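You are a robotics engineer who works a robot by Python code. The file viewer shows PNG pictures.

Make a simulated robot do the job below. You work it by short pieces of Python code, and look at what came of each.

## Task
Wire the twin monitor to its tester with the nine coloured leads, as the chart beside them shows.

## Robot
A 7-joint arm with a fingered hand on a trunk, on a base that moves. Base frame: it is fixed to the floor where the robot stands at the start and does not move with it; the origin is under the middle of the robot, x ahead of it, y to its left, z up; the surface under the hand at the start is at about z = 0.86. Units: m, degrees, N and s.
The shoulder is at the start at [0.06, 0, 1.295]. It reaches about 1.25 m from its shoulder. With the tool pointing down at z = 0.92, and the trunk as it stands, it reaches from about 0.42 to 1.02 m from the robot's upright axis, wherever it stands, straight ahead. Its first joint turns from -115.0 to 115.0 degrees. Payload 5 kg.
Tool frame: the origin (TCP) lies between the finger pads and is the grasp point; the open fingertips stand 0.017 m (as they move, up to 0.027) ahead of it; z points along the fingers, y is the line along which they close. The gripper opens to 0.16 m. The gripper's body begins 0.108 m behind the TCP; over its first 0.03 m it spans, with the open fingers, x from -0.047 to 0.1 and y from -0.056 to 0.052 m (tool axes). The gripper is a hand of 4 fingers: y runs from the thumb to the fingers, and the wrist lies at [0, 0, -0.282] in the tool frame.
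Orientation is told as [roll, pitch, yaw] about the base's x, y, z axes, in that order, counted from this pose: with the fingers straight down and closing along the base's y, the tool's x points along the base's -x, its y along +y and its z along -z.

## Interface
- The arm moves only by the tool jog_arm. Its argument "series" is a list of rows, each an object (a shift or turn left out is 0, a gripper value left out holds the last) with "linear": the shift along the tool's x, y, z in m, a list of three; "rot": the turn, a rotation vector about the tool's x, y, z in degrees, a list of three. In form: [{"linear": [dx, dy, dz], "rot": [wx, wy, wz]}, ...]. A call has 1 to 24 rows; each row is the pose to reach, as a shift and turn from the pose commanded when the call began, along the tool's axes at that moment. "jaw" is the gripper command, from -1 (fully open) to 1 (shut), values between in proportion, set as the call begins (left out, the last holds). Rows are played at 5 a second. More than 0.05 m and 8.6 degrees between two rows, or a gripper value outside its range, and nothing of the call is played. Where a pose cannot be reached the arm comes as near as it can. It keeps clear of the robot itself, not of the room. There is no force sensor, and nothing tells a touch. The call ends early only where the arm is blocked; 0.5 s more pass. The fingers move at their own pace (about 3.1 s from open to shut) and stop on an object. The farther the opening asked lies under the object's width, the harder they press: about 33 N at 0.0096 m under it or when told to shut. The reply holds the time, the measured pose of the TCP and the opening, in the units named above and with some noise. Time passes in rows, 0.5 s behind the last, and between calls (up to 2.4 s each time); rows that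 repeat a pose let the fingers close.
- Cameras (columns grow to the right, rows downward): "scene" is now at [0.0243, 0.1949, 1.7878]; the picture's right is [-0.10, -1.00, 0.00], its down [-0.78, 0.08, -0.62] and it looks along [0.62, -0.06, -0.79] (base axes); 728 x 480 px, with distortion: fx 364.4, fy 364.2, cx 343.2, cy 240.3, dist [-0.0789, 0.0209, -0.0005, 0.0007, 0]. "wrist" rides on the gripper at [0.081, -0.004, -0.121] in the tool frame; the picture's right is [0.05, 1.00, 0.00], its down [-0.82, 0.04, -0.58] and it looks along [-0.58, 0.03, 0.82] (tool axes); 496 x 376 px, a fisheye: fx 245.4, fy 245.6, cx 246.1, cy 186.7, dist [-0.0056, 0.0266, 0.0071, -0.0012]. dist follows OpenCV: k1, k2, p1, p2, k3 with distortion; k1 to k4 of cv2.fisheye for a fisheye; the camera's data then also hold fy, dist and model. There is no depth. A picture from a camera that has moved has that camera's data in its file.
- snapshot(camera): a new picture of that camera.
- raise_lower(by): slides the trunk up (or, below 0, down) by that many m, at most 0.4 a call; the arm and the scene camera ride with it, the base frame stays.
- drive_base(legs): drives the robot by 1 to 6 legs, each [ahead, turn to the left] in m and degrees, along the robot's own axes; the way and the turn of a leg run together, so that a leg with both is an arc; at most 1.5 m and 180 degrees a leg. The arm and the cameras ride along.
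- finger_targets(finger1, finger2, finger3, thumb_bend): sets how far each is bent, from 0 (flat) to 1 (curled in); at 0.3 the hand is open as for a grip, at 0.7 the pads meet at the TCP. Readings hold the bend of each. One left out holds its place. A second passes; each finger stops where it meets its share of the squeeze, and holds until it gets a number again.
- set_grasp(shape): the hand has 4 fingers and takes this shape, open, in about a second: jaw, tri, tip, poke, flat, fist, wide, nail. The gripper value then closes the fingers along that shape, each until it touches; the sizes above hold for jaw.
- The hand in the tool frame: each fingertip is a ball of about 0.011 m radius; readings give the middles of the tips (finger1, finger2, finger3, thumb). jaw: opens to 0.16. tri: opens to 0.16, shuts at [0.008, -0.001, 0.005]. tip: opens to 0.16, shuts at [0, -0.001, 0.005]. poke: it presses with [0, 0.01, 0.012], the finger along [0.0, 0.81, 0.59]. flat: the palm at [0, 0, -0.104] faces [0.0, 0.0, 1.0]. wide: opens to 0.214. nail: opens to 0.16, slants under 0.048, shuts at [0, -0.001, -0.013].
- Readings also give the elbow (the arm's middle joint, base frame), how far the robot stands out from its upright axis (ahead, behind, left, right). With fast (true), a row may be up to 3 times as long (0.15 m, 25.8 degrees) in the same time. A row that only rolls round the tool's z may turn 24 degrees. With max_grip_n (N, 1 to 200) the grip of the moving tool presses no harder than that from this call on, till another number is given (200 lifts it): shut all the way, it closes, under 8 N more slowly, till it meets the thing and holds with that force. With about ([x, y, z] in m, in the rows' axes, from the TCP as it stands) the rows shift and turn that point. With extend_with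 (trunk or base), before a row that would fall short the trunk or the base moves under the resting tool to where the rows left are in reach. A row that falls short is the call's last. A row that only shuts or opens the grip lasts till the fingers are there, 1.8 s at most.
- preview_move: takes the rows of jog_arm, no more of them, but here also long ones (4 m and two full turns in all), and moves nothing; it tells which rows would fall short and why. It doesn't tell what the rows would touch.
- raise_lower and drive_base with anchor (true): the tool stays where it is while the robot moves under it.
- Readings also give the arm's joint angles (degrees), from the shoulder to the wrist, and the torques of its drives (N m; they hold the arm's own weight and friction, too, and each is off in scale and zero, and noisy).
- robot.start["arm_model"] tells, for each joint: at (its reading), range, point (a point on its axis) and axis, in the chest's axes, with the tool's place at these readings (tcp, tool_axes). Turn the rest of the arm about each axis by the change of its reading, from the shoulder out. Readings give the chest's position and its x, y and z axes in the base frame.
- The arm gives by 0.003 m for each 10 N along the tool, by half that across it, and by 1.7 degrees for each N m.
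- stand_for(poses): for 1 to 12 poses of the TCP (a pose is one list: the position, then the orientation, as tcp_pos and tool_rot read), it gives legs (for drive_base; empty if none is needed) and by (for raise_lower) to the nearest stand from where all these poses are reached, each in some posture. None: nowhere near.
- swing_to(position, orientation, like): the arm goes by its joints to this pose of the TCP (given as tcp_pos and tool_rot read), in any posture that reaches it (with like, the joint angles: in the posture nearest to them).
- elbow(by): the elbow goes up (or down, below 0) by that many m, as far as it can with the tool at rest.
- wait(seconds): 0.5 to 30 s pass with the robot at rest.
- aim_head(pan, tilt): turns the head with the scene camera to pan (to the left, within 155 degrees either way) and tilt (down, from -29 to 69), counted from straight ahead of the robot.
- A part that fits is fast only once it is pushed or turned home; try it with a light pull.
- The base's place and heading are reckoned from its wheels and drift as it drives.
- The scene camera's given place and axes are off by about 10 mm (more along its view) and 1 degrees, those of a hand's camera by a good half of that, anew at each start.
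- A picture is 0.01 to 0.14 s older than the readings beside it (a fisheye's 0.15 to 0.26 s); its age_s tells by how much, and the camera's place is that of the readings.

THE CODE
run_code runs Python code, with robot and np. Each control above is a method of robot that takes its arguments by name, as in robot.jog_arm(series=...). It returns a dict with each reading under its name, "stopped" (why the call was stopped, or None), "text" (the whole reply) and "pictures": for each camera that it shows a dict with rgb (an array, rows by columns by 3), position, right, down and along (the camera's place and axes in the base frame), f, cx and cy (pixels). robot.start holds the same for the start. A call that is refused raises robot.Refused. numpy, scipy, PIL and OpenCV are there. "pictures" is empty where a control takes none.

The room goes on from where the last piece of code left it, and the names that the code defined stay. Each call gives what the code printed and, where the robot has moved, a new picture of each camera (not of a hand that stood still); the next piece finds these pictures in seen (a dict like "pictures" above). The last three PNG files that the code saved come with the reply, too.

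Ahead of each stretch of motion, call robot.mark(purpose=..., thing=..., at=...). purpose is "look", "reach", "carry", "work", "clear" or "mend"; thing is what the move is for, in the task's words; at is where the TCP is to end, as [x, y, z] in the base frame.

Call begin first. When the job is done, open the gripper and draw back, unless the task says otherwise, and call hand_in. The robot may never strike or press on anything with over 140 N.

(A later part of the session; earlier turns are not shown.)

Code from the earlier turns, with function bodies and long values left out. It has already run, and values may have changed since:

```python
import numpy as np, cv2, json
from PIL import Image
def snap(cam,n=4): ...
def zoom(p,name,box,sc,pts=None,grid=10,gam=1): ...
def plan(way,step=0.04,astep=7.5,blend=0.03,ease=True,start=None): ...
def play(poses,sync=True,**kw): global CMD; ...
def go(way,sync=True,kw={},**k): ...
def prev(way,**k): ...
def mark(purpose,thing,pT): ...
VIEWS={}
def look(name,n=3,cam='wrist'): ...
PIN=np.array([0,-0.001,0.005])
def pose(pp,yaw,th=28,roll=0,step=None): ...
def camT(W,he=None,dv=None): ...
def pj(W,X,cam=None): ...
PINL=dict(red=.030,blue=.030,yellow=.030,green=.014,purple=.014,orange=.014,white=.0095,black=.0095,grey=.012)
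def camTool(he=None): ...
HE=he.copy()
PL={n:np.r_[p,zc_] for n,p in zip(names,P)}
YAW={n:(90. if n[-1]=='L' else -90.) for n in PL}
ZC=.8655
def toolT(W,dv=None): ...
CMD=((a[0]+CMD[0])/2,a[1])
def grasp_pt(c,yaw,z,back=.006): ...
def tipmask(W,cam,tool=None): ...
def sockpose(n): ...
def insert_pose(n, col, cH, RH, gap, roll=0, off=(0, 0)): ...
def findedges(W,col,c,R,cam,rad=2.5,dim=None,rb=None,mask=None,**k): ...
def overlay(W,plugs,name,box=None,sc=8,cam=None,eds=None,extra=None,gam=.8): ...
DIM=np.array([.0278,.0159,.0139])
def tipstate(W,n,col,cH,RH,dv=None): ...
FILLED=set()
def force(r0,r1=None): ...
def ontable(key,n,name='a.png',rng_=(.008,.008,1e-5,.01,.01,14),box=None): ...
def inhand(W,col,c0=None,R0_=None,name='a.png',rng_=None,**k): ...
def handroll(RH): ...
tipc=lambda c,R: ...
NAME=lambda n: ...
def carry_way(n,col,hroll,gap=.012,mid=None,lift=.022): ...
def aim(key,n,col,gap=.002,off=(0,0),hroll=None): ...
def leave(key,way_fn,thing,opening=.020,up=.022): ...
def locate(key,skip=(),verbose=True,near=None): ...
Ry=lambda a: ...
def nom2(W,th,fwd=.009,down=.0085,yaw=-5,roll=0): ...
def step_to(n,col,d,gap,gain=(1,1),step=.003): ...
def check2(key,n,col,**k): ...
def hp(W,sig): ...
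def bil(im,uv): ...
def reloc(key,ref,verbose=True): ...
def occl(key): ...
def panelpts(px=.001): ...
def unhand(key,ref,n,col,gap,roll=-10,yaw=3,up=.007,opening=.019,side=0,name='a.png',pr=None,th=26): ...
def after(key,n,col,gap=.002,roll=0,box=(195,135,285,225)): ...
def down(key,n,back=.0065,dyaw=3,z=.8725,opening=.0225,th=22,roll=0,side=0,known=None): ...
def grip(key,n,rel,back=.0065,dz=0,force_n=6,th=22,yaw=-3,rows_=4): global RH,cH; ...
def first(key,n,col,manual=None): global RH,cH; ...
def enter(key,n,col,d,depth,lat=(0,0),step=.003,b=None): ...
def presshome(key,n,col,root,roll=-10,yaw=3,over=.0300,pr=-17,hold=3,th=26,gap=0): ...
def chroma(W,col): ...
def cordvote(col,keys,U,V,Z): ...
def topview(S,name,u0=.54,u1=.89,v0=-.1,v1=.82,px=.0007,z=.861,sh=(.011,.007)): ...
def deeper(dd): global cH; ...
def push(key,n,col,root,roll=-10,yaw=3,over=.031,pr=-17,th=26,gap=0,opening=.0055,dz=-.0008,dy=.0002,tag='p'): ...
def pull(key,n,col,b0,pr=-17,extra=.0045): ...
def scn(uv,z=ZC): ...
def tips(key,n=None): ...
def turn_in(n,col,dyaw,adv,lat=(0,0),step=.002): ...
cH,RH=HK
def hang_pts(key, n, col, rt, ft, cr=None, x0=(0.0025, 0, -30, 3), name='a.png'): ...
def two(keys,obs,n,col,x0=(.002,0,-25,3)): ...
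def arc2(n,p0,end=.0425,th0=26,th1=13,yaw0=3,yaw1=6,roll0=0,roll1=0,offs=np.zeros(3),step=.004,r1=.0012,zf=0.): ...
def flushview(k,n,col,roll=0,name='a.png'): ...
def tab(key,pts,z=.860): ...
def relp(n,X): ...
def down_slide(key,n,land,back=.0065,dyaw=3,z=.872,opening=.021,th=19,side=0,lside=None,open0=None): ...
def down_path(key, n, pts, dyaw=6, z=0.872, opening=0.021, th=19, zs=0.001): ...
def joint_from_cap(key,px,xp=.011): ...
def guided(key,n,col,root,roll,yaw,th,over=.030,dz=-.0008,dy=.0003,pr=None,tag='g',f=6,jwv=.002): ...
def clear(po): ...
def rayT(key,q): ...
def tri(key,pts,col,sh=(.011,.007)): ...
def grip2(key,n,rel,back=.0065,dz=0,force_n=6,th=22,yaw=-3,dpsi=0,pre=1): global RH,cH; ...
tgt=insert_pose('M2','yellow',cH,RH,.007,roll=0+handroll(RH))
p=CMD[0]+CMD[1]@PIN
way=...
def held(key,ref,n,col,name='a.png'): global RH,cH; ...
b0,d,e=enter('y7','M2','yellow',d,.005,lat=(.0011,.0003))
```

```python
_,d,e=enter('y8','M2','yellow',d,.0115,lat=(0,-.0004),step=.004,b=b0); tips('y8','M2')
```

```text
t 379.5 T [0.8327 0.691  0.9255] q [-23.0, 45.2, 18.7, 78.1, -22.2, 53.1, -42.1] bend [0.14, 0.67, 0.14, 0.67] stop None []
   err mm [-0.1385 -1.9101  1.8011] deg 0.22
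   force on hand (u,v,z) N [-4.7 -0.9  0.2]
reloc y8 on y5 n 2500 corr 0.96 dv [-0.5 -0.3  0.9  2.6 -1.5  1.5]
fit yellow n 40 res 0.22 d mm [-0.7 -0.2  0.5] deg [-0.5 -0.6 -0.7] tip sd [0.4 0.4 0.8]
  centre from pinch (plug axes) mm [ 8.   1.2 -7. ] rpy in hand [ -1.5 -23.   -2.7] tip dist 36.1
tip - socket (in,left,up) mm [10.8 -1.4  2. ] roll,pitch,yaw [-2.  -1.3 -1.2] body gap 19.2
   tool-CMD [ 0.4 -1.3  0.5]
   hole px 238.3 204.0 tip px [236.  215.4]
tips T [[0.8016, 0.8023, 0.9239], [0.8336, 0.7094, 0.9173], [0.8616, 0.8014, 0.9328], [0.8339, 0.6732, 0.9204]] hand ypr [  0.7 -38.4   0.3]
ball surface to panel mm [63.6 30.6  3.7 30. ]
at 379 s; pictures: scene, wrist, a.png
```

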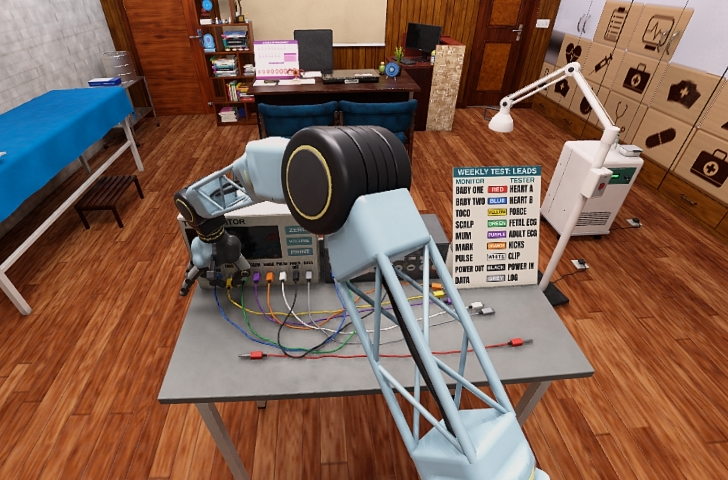

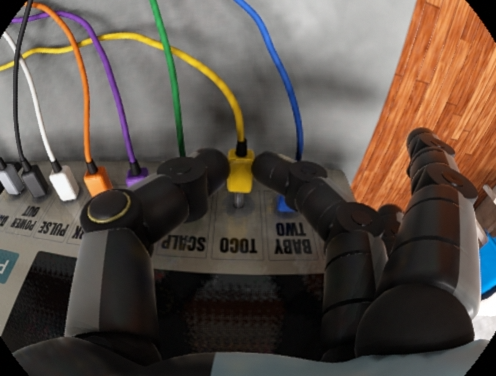

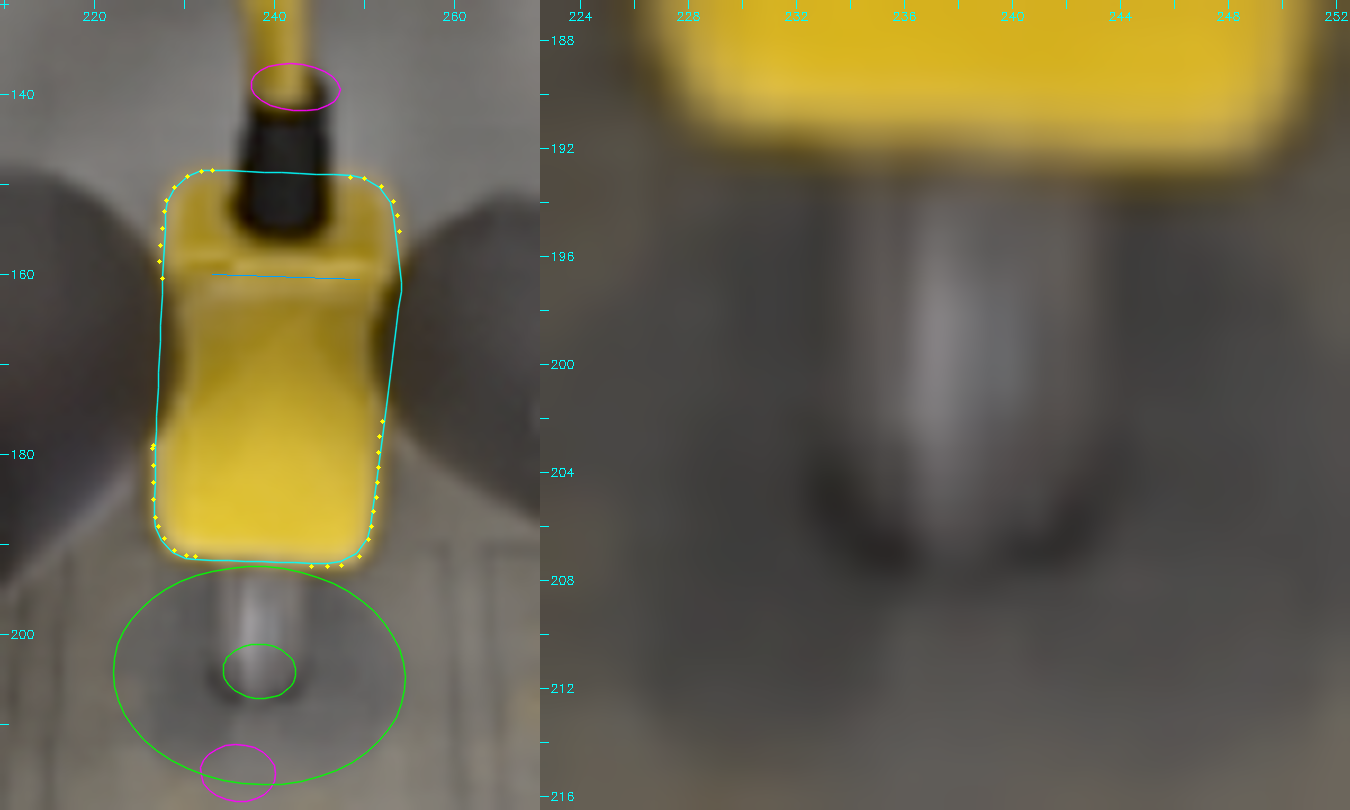

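```python
xh,root=unhand('y8','y5','M2','yellow',.018,roll=0,yaw=2,up=.002,pr=0,th=19,opening=.0185)
zoom(VIEWS['y8u'],'b.png',(200,140,280,235),10,gam=.7)
```

```text
t 382.2 T [0.8163 0.6917 0.9179] q [-28.9, 39.8, 12.3, 89.7, -30.7, 39.1, -32.3] bend [0.02, 0.65, 0.01, 0.65] stop None []
   err mm [ 1.4671 -1.816   0.5705] deg 0.15
reloc y8u on y5 n 2500 corr 0.9 dv [-0.1 -0.7 -0.2  2.7  1.3  0.5]
pinch-socket [-57.1  -1.5   1.4] tool-CMD [ 1.5 -2.  -0.3]
  hang: pin in 9.8 mm, roll 1.4 pitch 0.9 yaw 1.2 off [-0.3  1. ] cord root - socket [-57.   -0.9   1.9] n 54
at 382 s; pictures: scene, wrist, a.png, b.png
```

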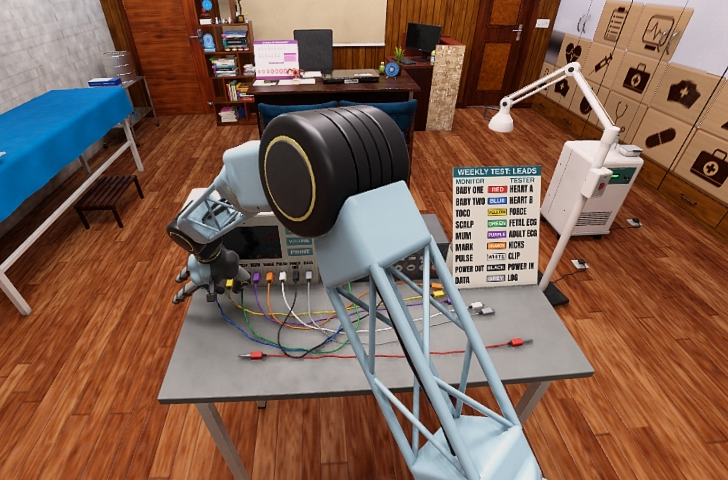

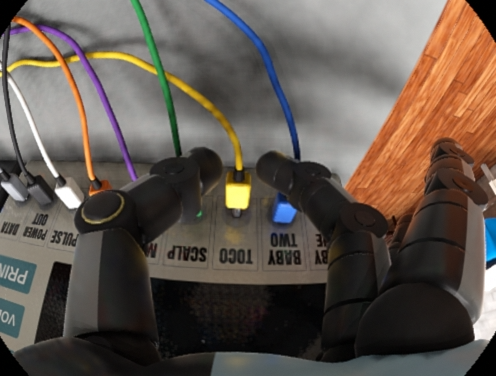

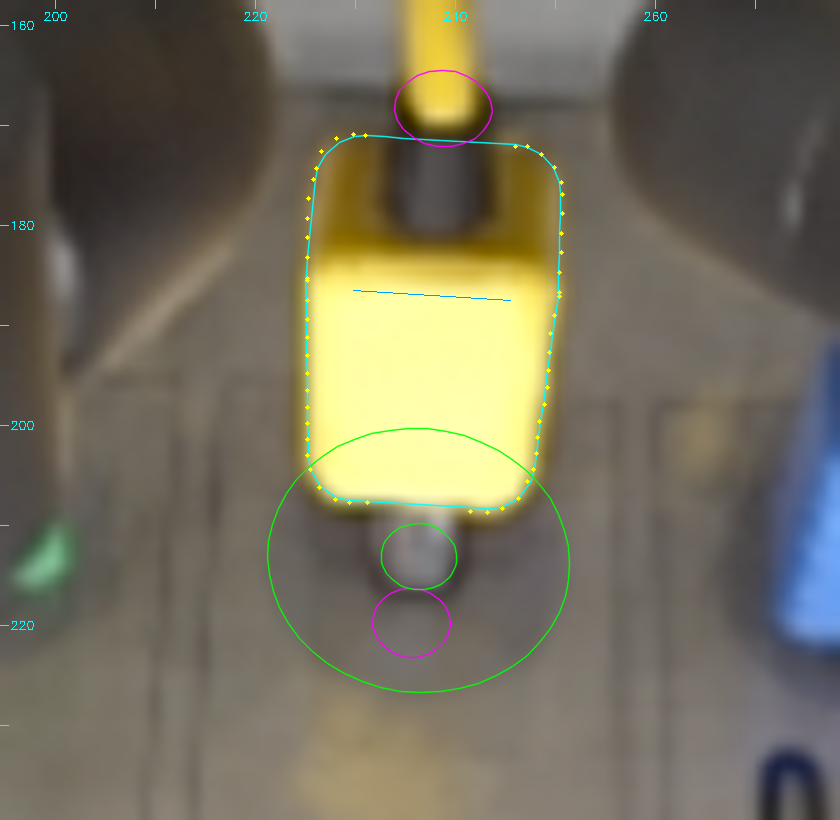

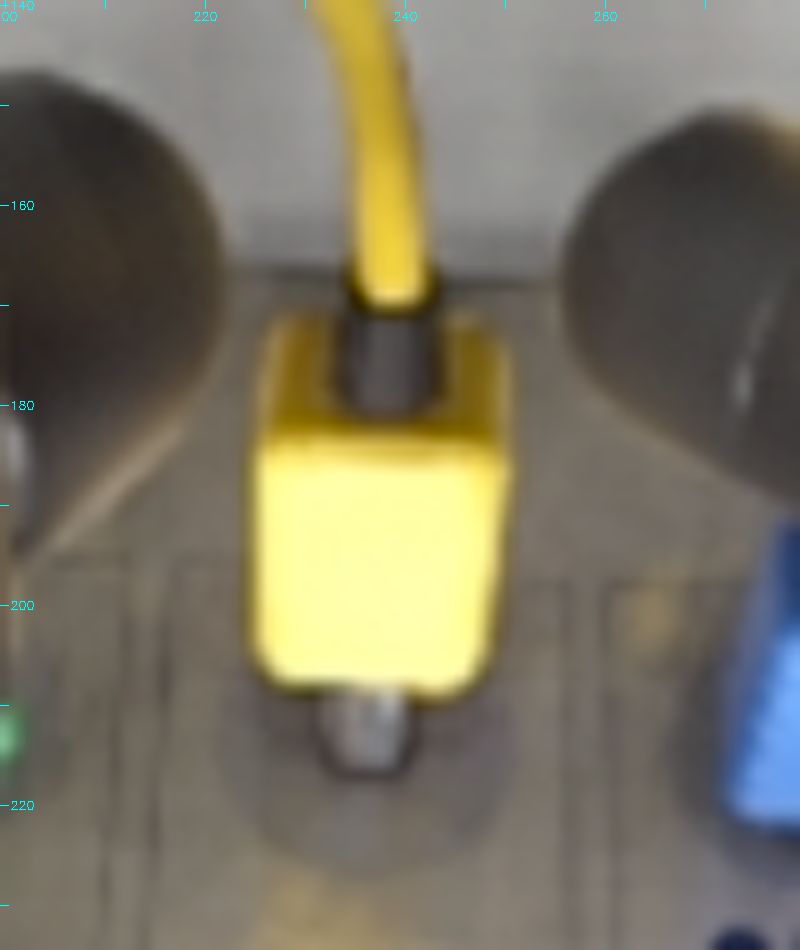

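```python
xh,root=hang_pts('y8u','M2','yellow',(237.8,185),(236.3,207.8),(238.5,170),x0=(.012,0,-2,1),name=None)
b0=guided('y8u','M2','yellow',root,0,2,19,over=.031,dz=-.0002,dy=.0003); tips('y8ug','M2')
```

```text
hang: pin in 12.0 mm, roll 0.9 pitch -1.4 yaw 1.4 off [-0.1 -0. ] cord root - socket [-54.8  -0.9  -1.4] res [-0.2  0.3  0.5  0.   0.   0.3  0.1  0.1 -0.3 -0.1  0.  -0.8]
t 385.0 T [0.837  0.6935 0.9159] q [-28.1, 42.0, 12.6, 86.0, -30.1, 40.9, -34.0] bend [0.24, 0.7, 0.27, 0.7] stop None []
   err mm [-5.38   -1.268   0.2305] deg 0.46
   force on hand (u,v,z) N [-20.4  -6.9   4.5]
   tool-CMD [-5.  -2.  -0.1] pinch-socket [-36.1  -0.2  -0.1] tips 25.6
   y8ug front face (in,left,up) [ 0.8 -0.4  0.2] rpy [-2.1 -0.4 -1.2]
tips T [[0.8074, 0.7901, 0.9032], [0.8389, 0.704, 0.9093], [0.8645, 0.7873, 0.9198], [0.839, 0.6783, 0.9112]] hand ypr [  0.1 -48.7   1.8]
ball surface to panel mm [57.7 25.3  0.6 24.8]
at 385 s; pictures: scene, wrist, a.png
```

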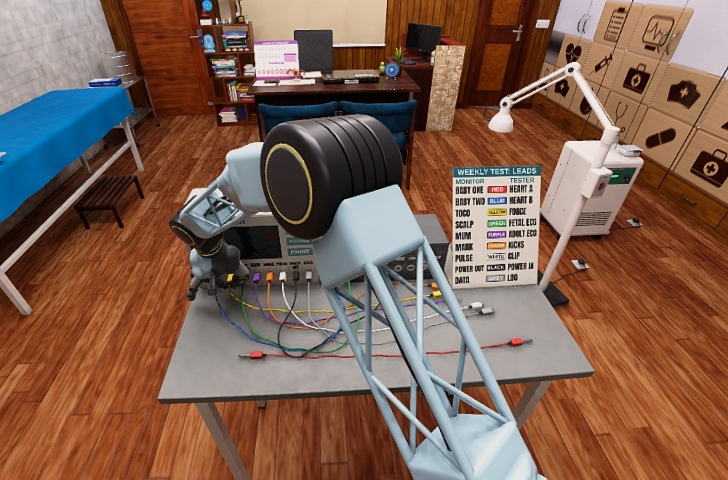

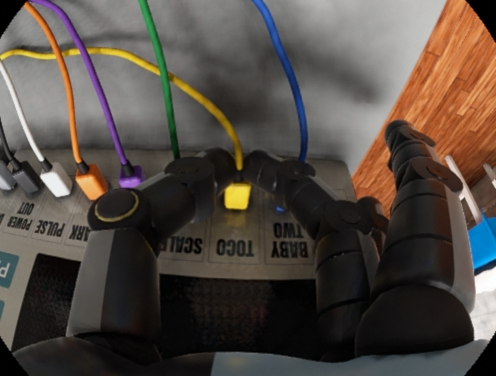

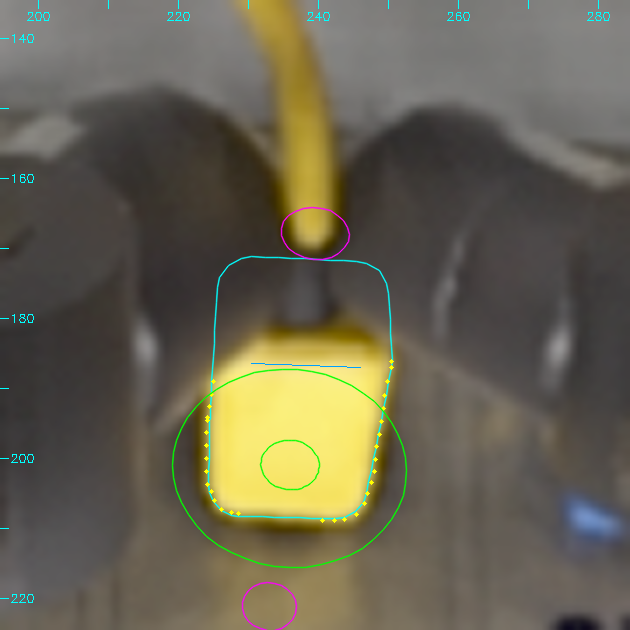

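```python
F=pull('y8ug','M2','yellow',b0,pr=-2,extra=.0045)
S=snap('scene',8); topview(S,'b.png')
```

```text
t 386.2 T [0.8355 0.693  0.9169] q [-28.5, 41.5, 12.3, 86.8, -30.5, 40.2, -33.4] bend [0.27, 0.7, 0.27, 0.7] stop None []
   err mm [ 2.7232 -1.7333  1.2305] deg 0.32
   force on hand (u,v,z) N [1.2 0.7 0.3]
   tool-CMD [ 3.2 -2.2  0.2] pinch-socket [-37.3  -0.5   0.1] tips 24.1
   y8ugq front face (in,left,up) [ 0.8 -0.5  0.2] rpy [-3.4 -0.5 -0.9]
at 386 s; pictures: scene, wrist, a.png, b.png
```

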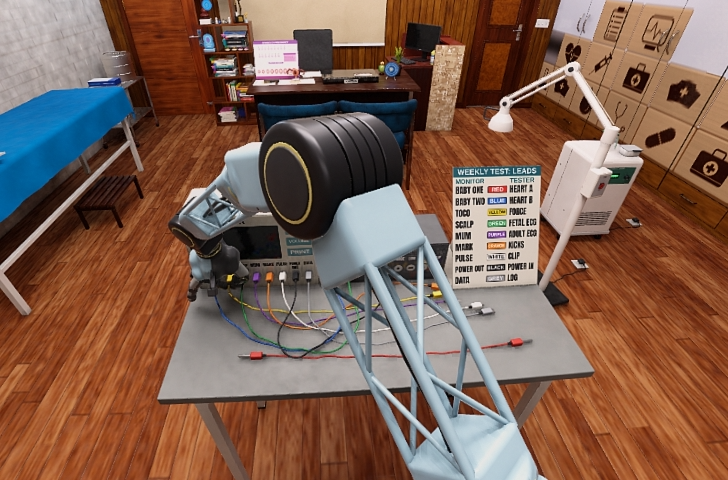

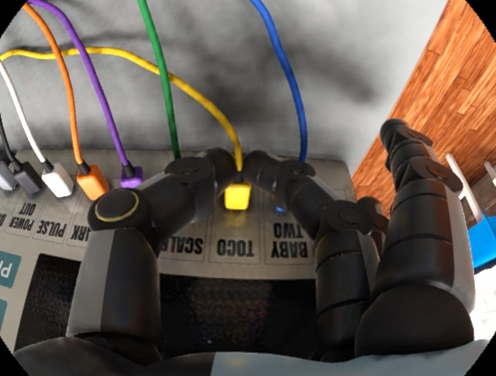

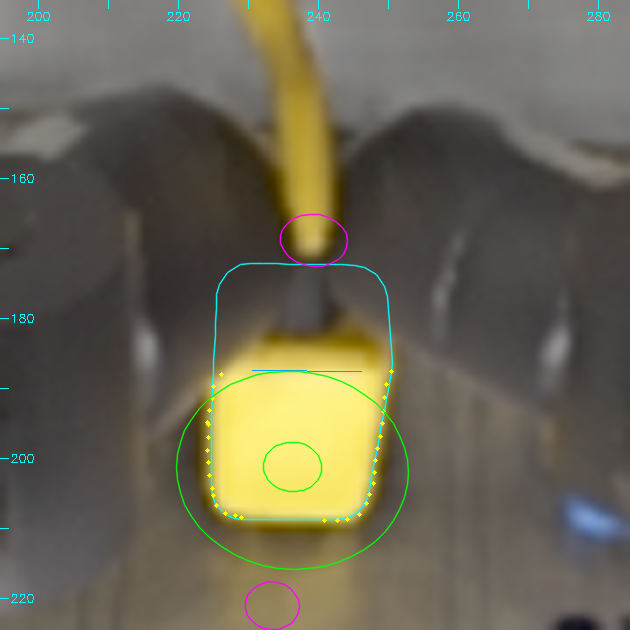

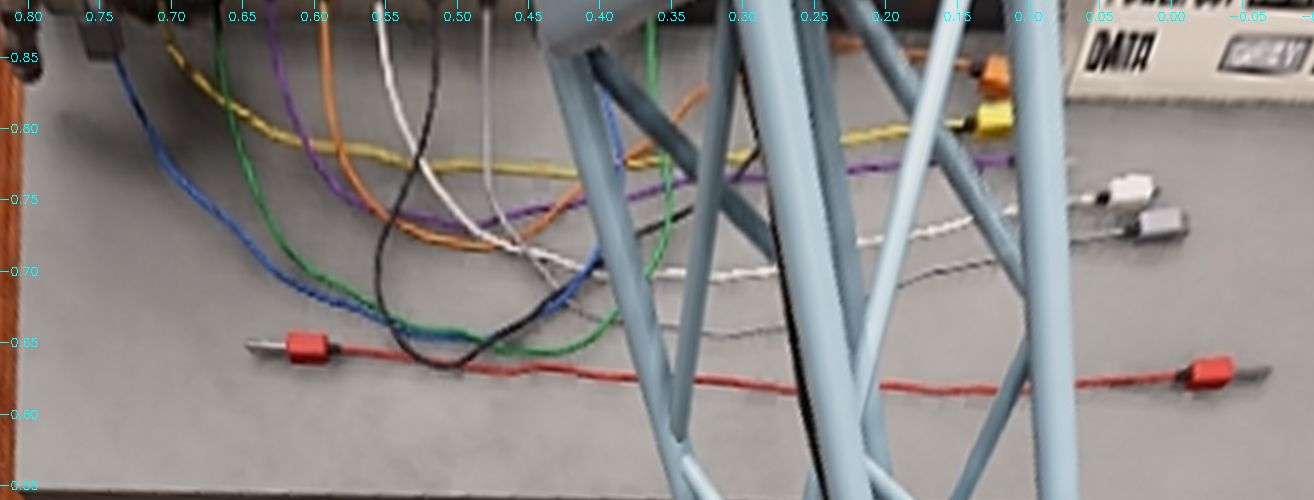

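```python
mark('work','yellow lead, monitor plug',CMD[0]+[-.002,0,0])
play([(CMD[0]+[-.002,.0005,0],CMD[1])],sync=False); force(b0)
im=after('y9','M2','yellow',gap=0,roll=-3); Image.fromarray(im).save('a.png')
```

```text
t 386.9 T [0.8344 0.6925 0.9169] q [-28.6, 41.4, 12.2, 87.0, -30.6, 40.0, -33.2] bend [0.25, 0.7, 0.25, 0.7] stop None []
   err mm [ 3.5498 -2.7929  1.2305] deg 0.39
   force on hand (u,v,z) N [ 7.   1.4 -1.5]
   tool-CMD [ 4.3 -2.5 -0.2] pinch-socket [-38.2  -0.3  -0.2] tips 24.1
   y9 front face (in,left,up) [ 0.7 -0.5  0.2] rpy [-3.7 -0.3 -0.7]
at 387 s; pictures: scene, wrist, a.png
```

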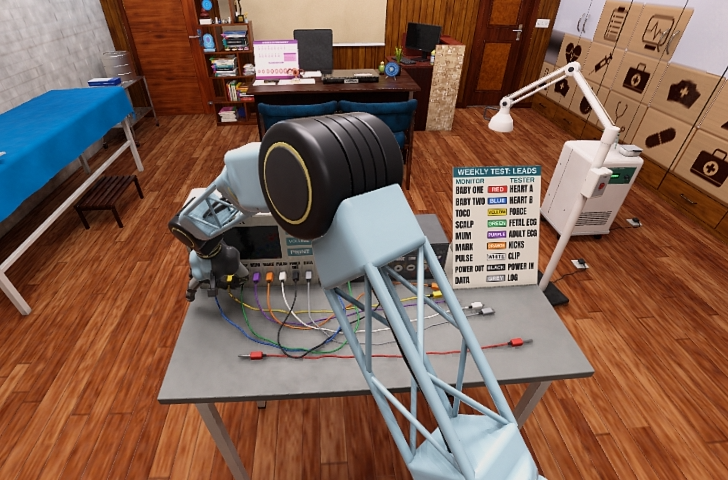

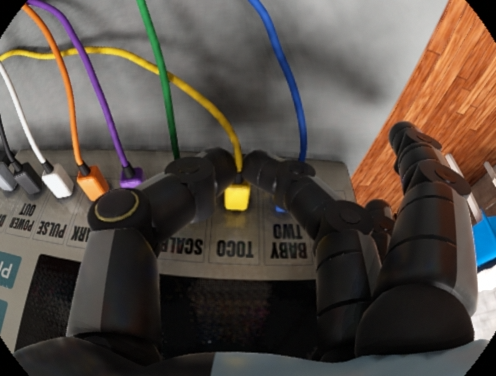

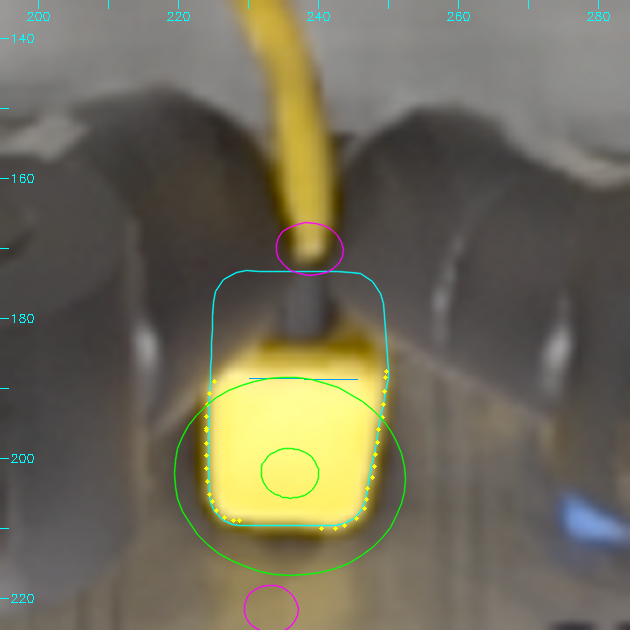

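```python
FILLED.add('M2')
PL['redL']=np.array([.640,.601,ZC]); YAW['redL']=87.
ontable('y1','redL',name=None,rng_=(.012,.012,1e-5,.01,.01,10))
gp=grasp_pt(PL['redL'],YAW['redL'],.8725+.018,back=.0075)
WAY=[pose([.77,.675,.955],15,17,0),pose([.67,.61,.935],72,14,0),pose(gp,YAW['redL']+3,14,0,step=.02)]
clear(plan([(CMD[0]+[-.001,0,.022],CMD[1],.012)]+WAY))
r=leave('y9',WAY,'red lead, monitor plug',opening=.0165)
look('r1'); c,R=ontable('r1','redL',rng_=(.008,.008,1e-5,.01,.01,8))
```

```text
fit red n 50 res 0.06 d mm [-0.1 -0.  -0.3] deg [-0.1  0.1 -0.9] tip sd [0.1 1.  0.9]
   redL [0.6383 0.604  0.8646] 87.9 pinch [0.7854 0.6885 0.9117] tool-CMD [-46.2  -7.9   1. ] 101.96
panel clearance mm [ 12  13  32  64  81  89  96 104 111 117 124 132 140 148 156 159] 
lowest [0.903 0.913 0.925 0.936 0.941 0.939 0.937 0.934 0.931 0.929 0.926 0.923 0.912 0.897 0.883 0.879]
17 rows
t 390.8 T [0.639  0.5957 0.8963] q [10.9, 37.4, 52.0, 116.4, -31.1, 34.0, -122.6] bend [0.01, 0.66, 0.01, 0.66] stop None []
   err mm [1.8843 0.4203 0.9485] deg 0.28
fit red n 56 res 0.12 d mm [ 0.4 -0.1 -0.8] deg [ 0.  -0.5 -1.8] tip sd [0.4 0.3 0.6]
   redL [0.6408 0.6051 0.864 ] 88.2 pinch [0.6412 0.5972 0.8899] tool-CMD [ 3.1  0.7 -0.6] 0.27
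at 391 s; pictures: scene, wrist, a.png
```

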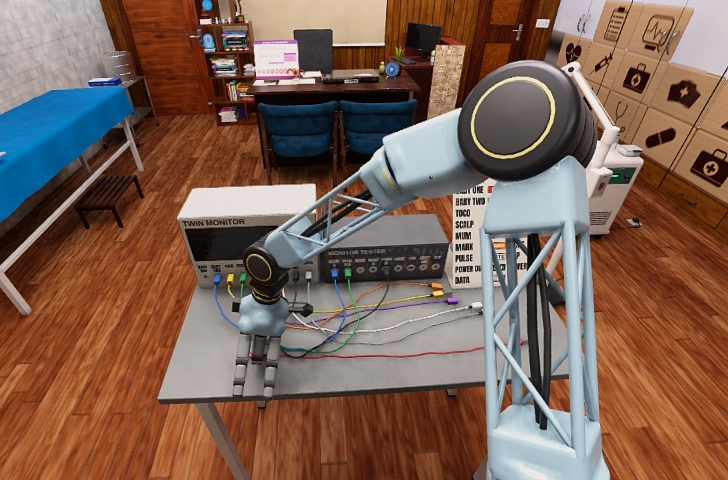

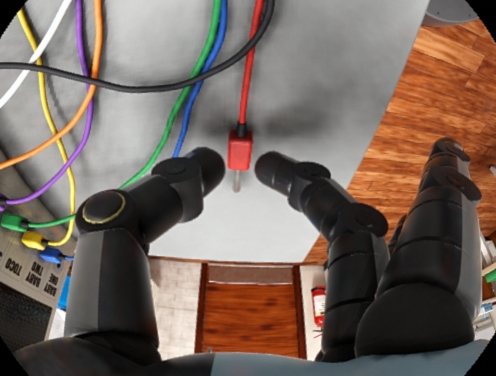

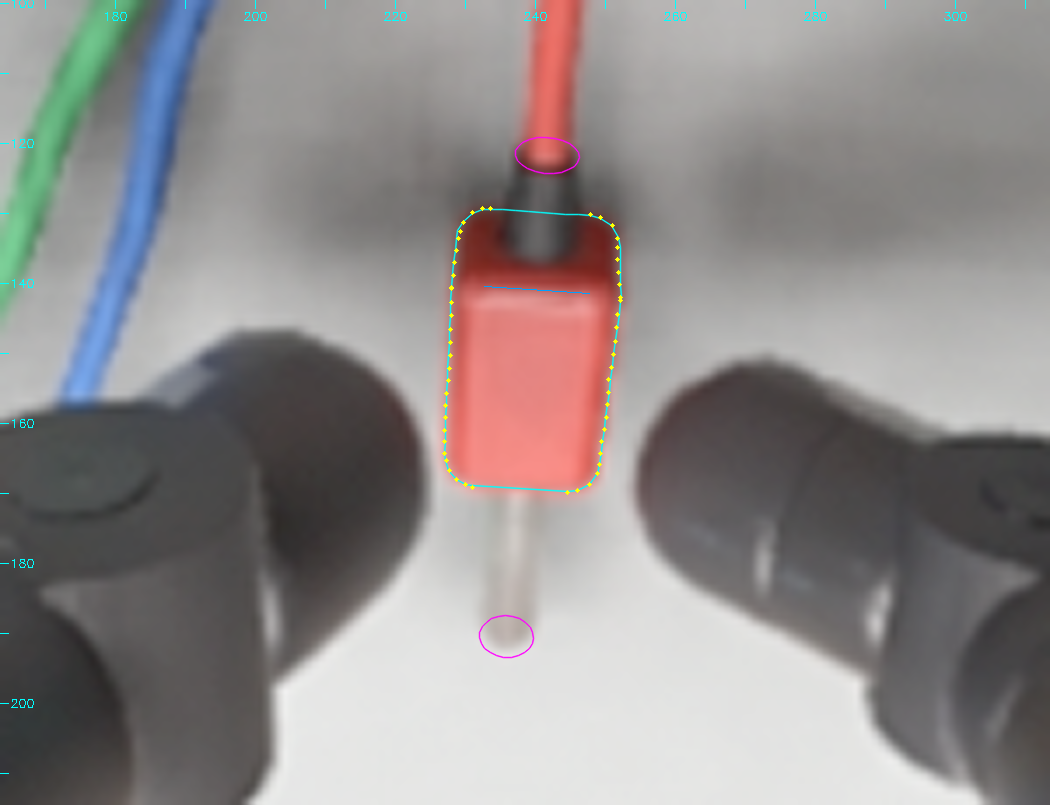

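```python
rel=down('r1','redL',back=.0075,dyaw=3,th=14,z=.8718)
```

```text
t 392.1 T [0.6366 0.5956 0.8811] q [9.8, 38.4, 50.5, 116.9, -32.5, 32.4, -122.0] bend [0.01, 0.64, 0.01, 0.64] stop None []
   err mm [-2.9507 -0.7576  4.4485] deg 0.29
   force on hand (u,v,z) N [ 1.1 -1.6  5.5]
fit red n 57 res 0.09 d mm [ 0.1  0.1 -0.1] deg [ 0.  -0.8  0.3] tip sd [0.4 0.3 0.5]
   redL [0.6402 0.6037 0.8648] 88.4 pinch [0.6395 0.5956 0.8744] tool-CMD [-1.  -2.   2.6] 0.36
   plug from pinch (fwd,left,up) [ 8.1 -0.5 -9.6] bend [0.01, 0.64, 0.01, 0.64]
at 392 s; pictures: scene, wrist, a.png
```

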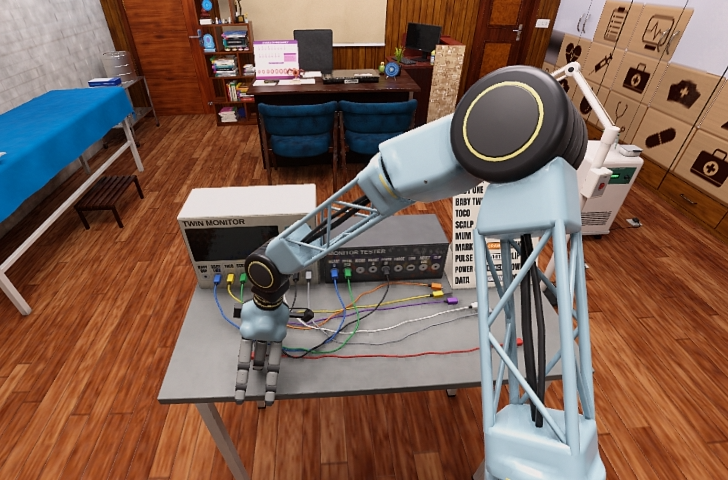

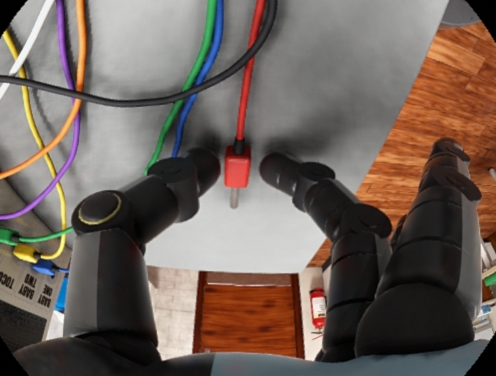

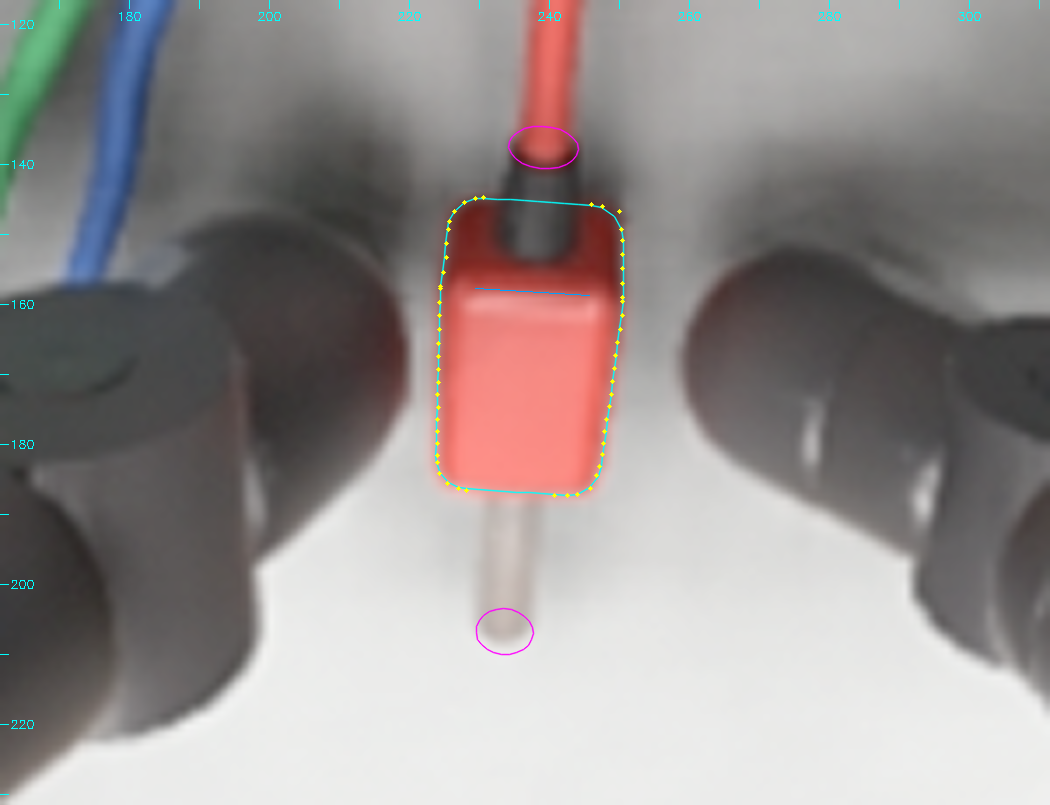

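```python
grip2('r2','redL',rel,back=.0075,dz=-.0004,th=14,yaw=-2)
```

```text
t 393.4 T [0.6376 0.5949 0.8794] q [9.6, 38.4, 50.3, 116.8, -32.7, 32.3, -121.8] bend [0.13, 0.68, 0.09, 0.66] stop None []
   err mm [-2.4701 -1.9967  3.1485] deg 0.5
   force on hand (u,v,z) N [ 2.5  2.  -2.1]
fit red n 36 res 0.16 d mm [-1.2  0.1  0.2] deg [ 1.  -1.1 -0.6] tip sd [0.7 0.4 0.7]
  centre from pinch (plug axes) mm [ 6.   1.1 -8. ] rpy in hand [  1.7 -17.   -2.7] tip dist 36.0
at 393 s; pictures: scene, wrist, a.png
```

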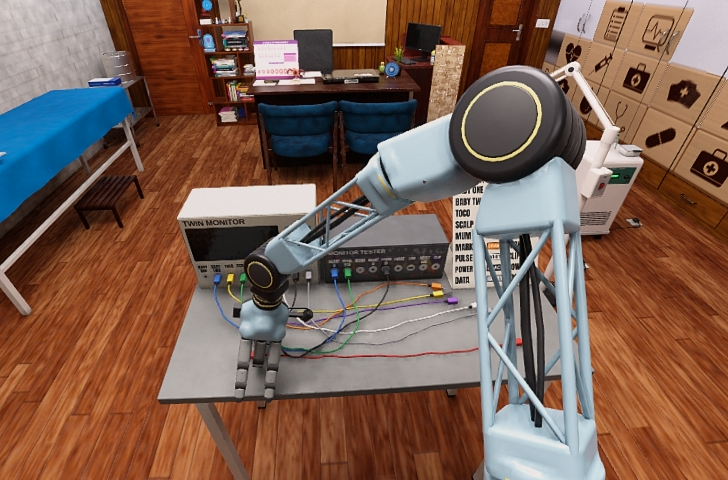

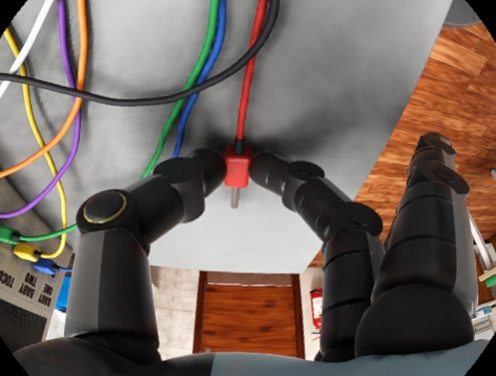

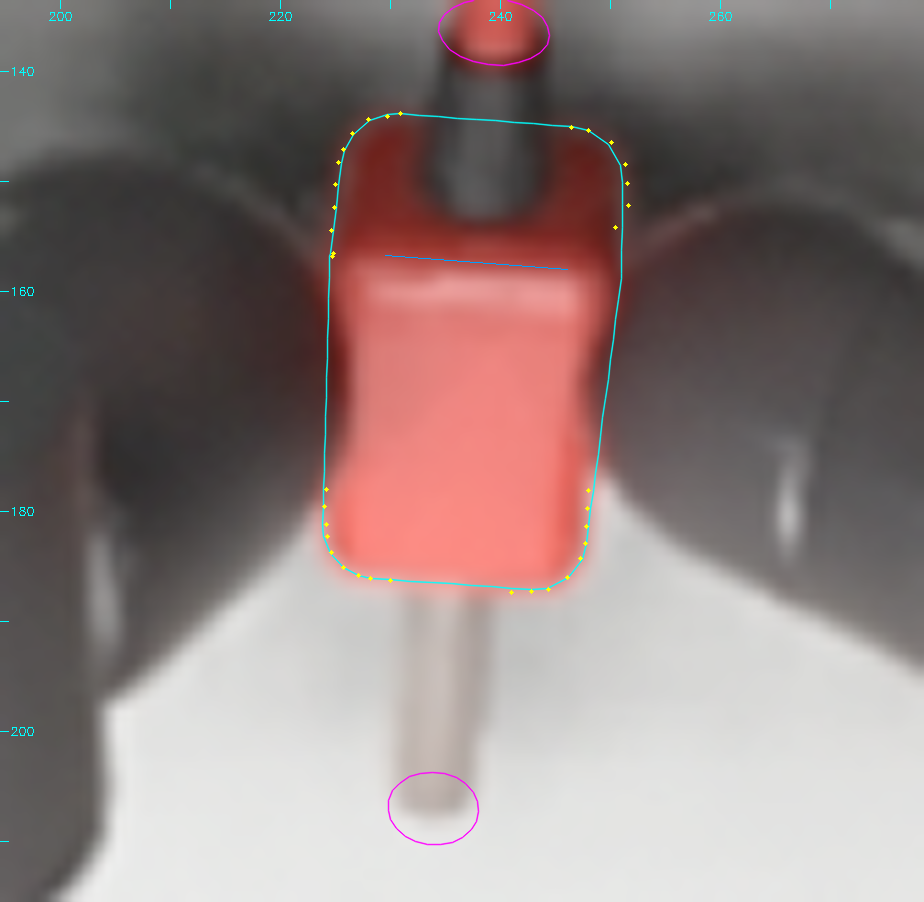

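```python
TH=14
way=carry_way('M0','red',-2,gap=.006,lift=.03,mid=[(np.array([.648,.69,.935]),72),(np.array([.70,.765,.94]),28),(np.array([.77,.767,.926]),5)])
clear(plan(way)); prev(way)
mark('carry','red lead, monitor plug',way[-1][0]); go(way,sync=False)
d,e=first('r3','M0','red'); tips('r3','M0')
```

```text
panel clearance mm [156 156 156 156 156 155 155 155 154 150 148 145 140 135 124 107  91  71  45  30  24  22] 
lowest [0.861 0.865 0.87  0.879 0.89  0.9   0.91  0.919 0.923 0.924 0.925 0.926 0.927 0.927 0.926 0.921 0.917 0.913 0.91  0.908 0.907 0.907]
22 rows
every row is in reach
fingertips at the last pose, as now bent (base frame): [[1.083, 0.453, 0.919], [1.073, 0.352, 0.919], [1.138, 0.435, 0.936], [1.059, 0.32, 0.922]]
t 399.0 T [0.8156 0.7654 0.9244] q [-31.7, 46.9, 15.3, 74.5, -25.7, 53.0, -36.1] bend [0.15, 0.67, 0.15, 0.66] stop None []
   err mm [-3.007  -0.8896  0.1738] deg 0.24
locate ['M0'] dv [ 0.6 -1.4  0.9 -3.  -4.  -4.2] res px 0.15
fit red n 37 res 0.09 d mm [ 0.8 -0.7 -1.3] deg [ 1.3 -1.8  0.5] tip sd [0.6 0.3 0.8]
  centre from pinch (plug axes) mm [ 6.3  1.6 -9. ] rpy in hand [  1.3 -19.6  -2.3] tip dist 36.1
tip - socket (in,left,up) mm [-7.  -1.3  2.2] roll,pitch,yaw [-0.9 -2.7  0.5] body gap 37.0
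   tool-CMD [-1.7 -2.1  0.7]
tips T [[0.7837, 0.8719, 0.9181], [0.8181, 0.7796, 0.9185], [0.8418, 0.8752, 0.9325], [0.8184, 0.7436, 0.9211]] hand ypr [ -2.1 -43.    3.4]
ball surface to panel mm [82.3 46.9 24.3 46.2]
at 399 s; pictures: scene, wrist, a.png
```

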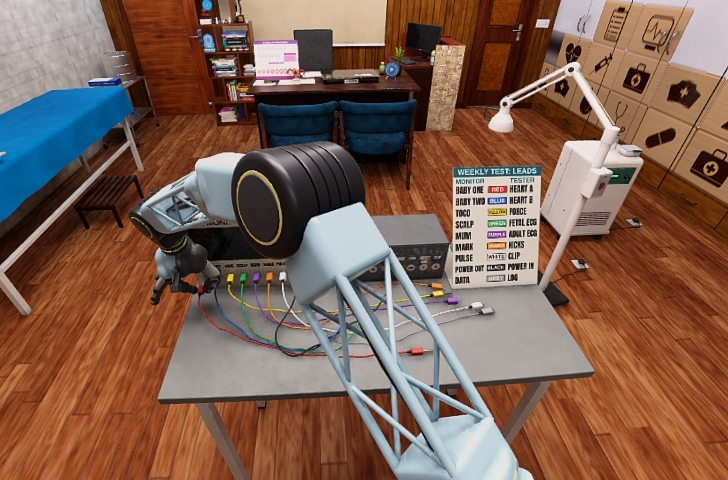

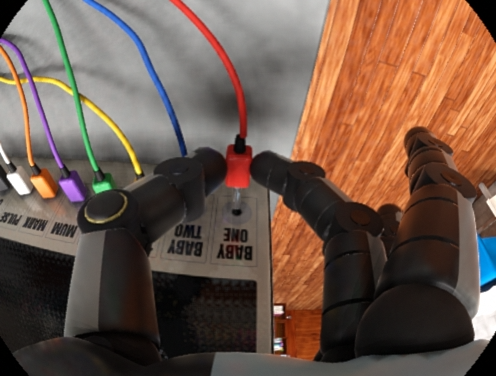

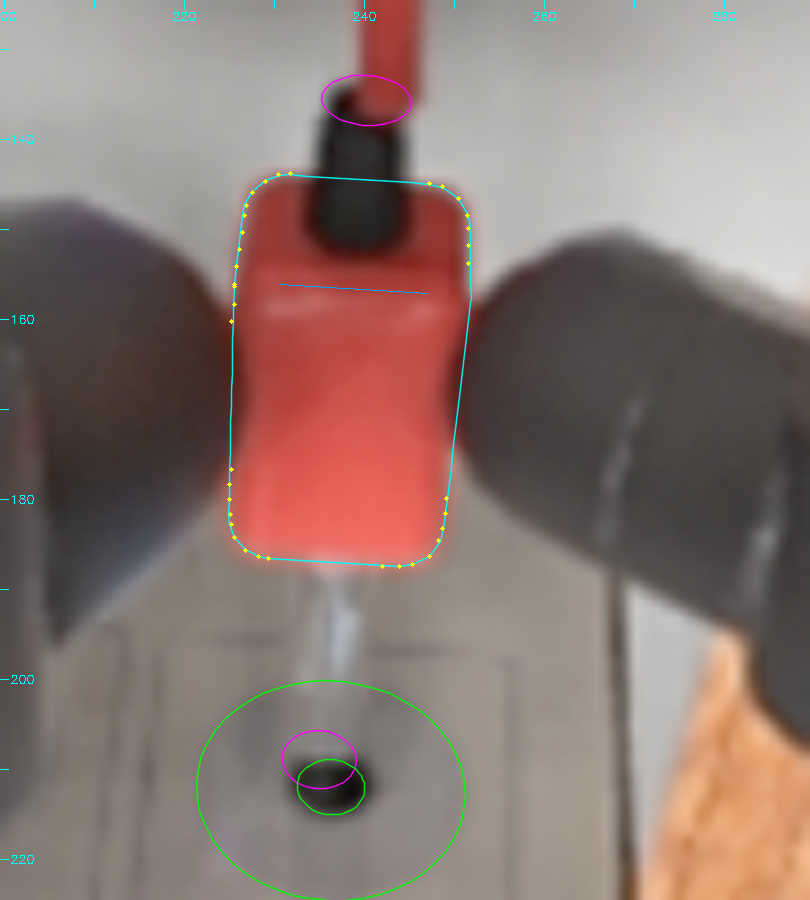

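```python
aim('r3','M0','red',gap=.002,off=(.001,0))
d,e=held('r4','r3','M0','red')
```

```text
t 399.9 T [0.8203 0.768  0.9266] q [-30.8, 48.7, 16.5, 70.9, -23.9, 56.4, -38.1] bend [0.15, 0.67, 0.15, 0.66] stop None []
   err mm [-2.3358  1.267   1.3736] deg 0.31
   force on hand (u,v,z) N [1.2 0.5 0.6]
reloc r4 on r3 n 2500 corr 0.97 dv [-1.4  0.9  0.3 -2.8  0.5 -2.7]
fit red n 37 res 0.07 d mm [ 0.3  0.  -0.4] deg [ 0.1 -0.5 -0. ] tip sd [0.4 0.3 0.7]
  centre from pinch (plug axes) mm [ 6.5  1.6 -9.4] rpy in hand [  1.4 -20.1  -2.4] tip dist 36.1
tip - socket (in,left,up) mm [-4.   2.6  0.1] roll,pitch,yaw [-0.8 -0.4 -0. ] body gap 34.0
   tool-CMD [-2.3  1.6  0.2]
   hole px 231.4 211.9 tip px [234.9 209.1]
at 400 s; pictures: scene, wrist, a.png
```

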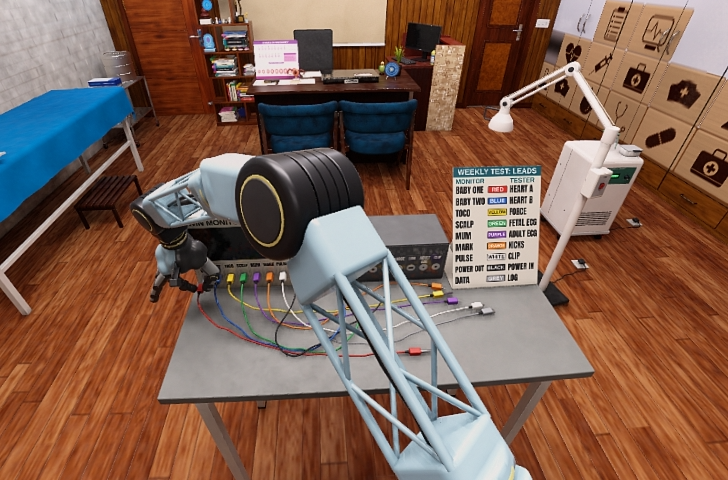

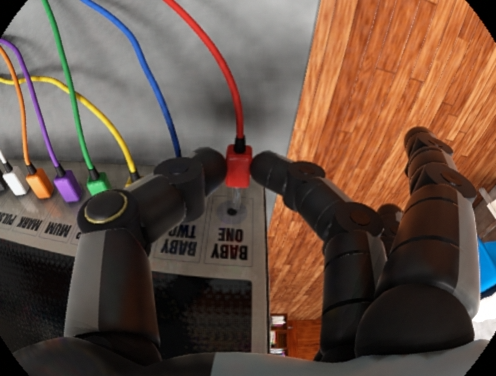

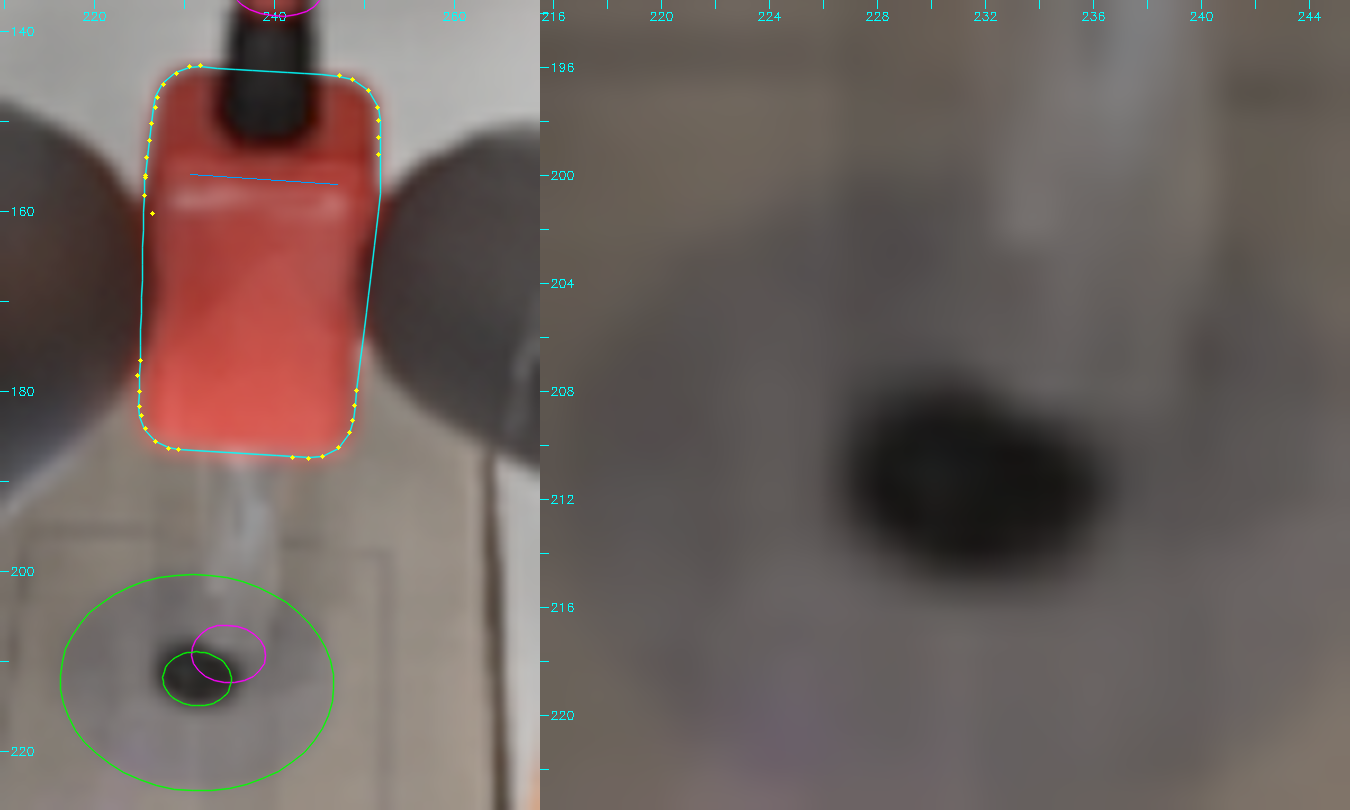

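```python
b0,d,e=enter('r5','M0','red',d,.0005,lat=(-.0024,.0001))
```

```text
t 401.3 T [0.826  0.7656 0.9255] q [-30.5, 49.0, 16.5, 70.4, -23.9, 56.6, -38.5] bend [0.15, 0.67, 0.15, 0.66] stop None []
   err mm [-1.0995  1.2391  0.1736] deg 0.41
   force on hand (u,v,z) N [-0.3 -0.   0.1]
reloc r5 on r3 n 2500 corr 0.97 dv [-0.8  0.9 -0.3 -3.5  1.4 -0.7]
fit red n 38 res 0.06 d mm [ 0.2 -0.  -0.2] deg [ 0.3 -0.6  0.1] tip sd [0.4 0.3 0.7]
  centre from pinch (plug axes) mm [ 6.6  1.5 -9.8] rpy in hand [  1.7 -20.7  -2.3] tip dist 36.1
tip - socket (in,left,up) mm [1.1 0.7 0.2] roll,pitch,yaw [-0.3 -1.   0.2] body gap 28.9
   tool-CMD [-1.8  1.9  0. ]
   hole px 234.2 208.3 tip px [235.  209.5]
at 401 s; pictures: scene, wrist, a.png
```

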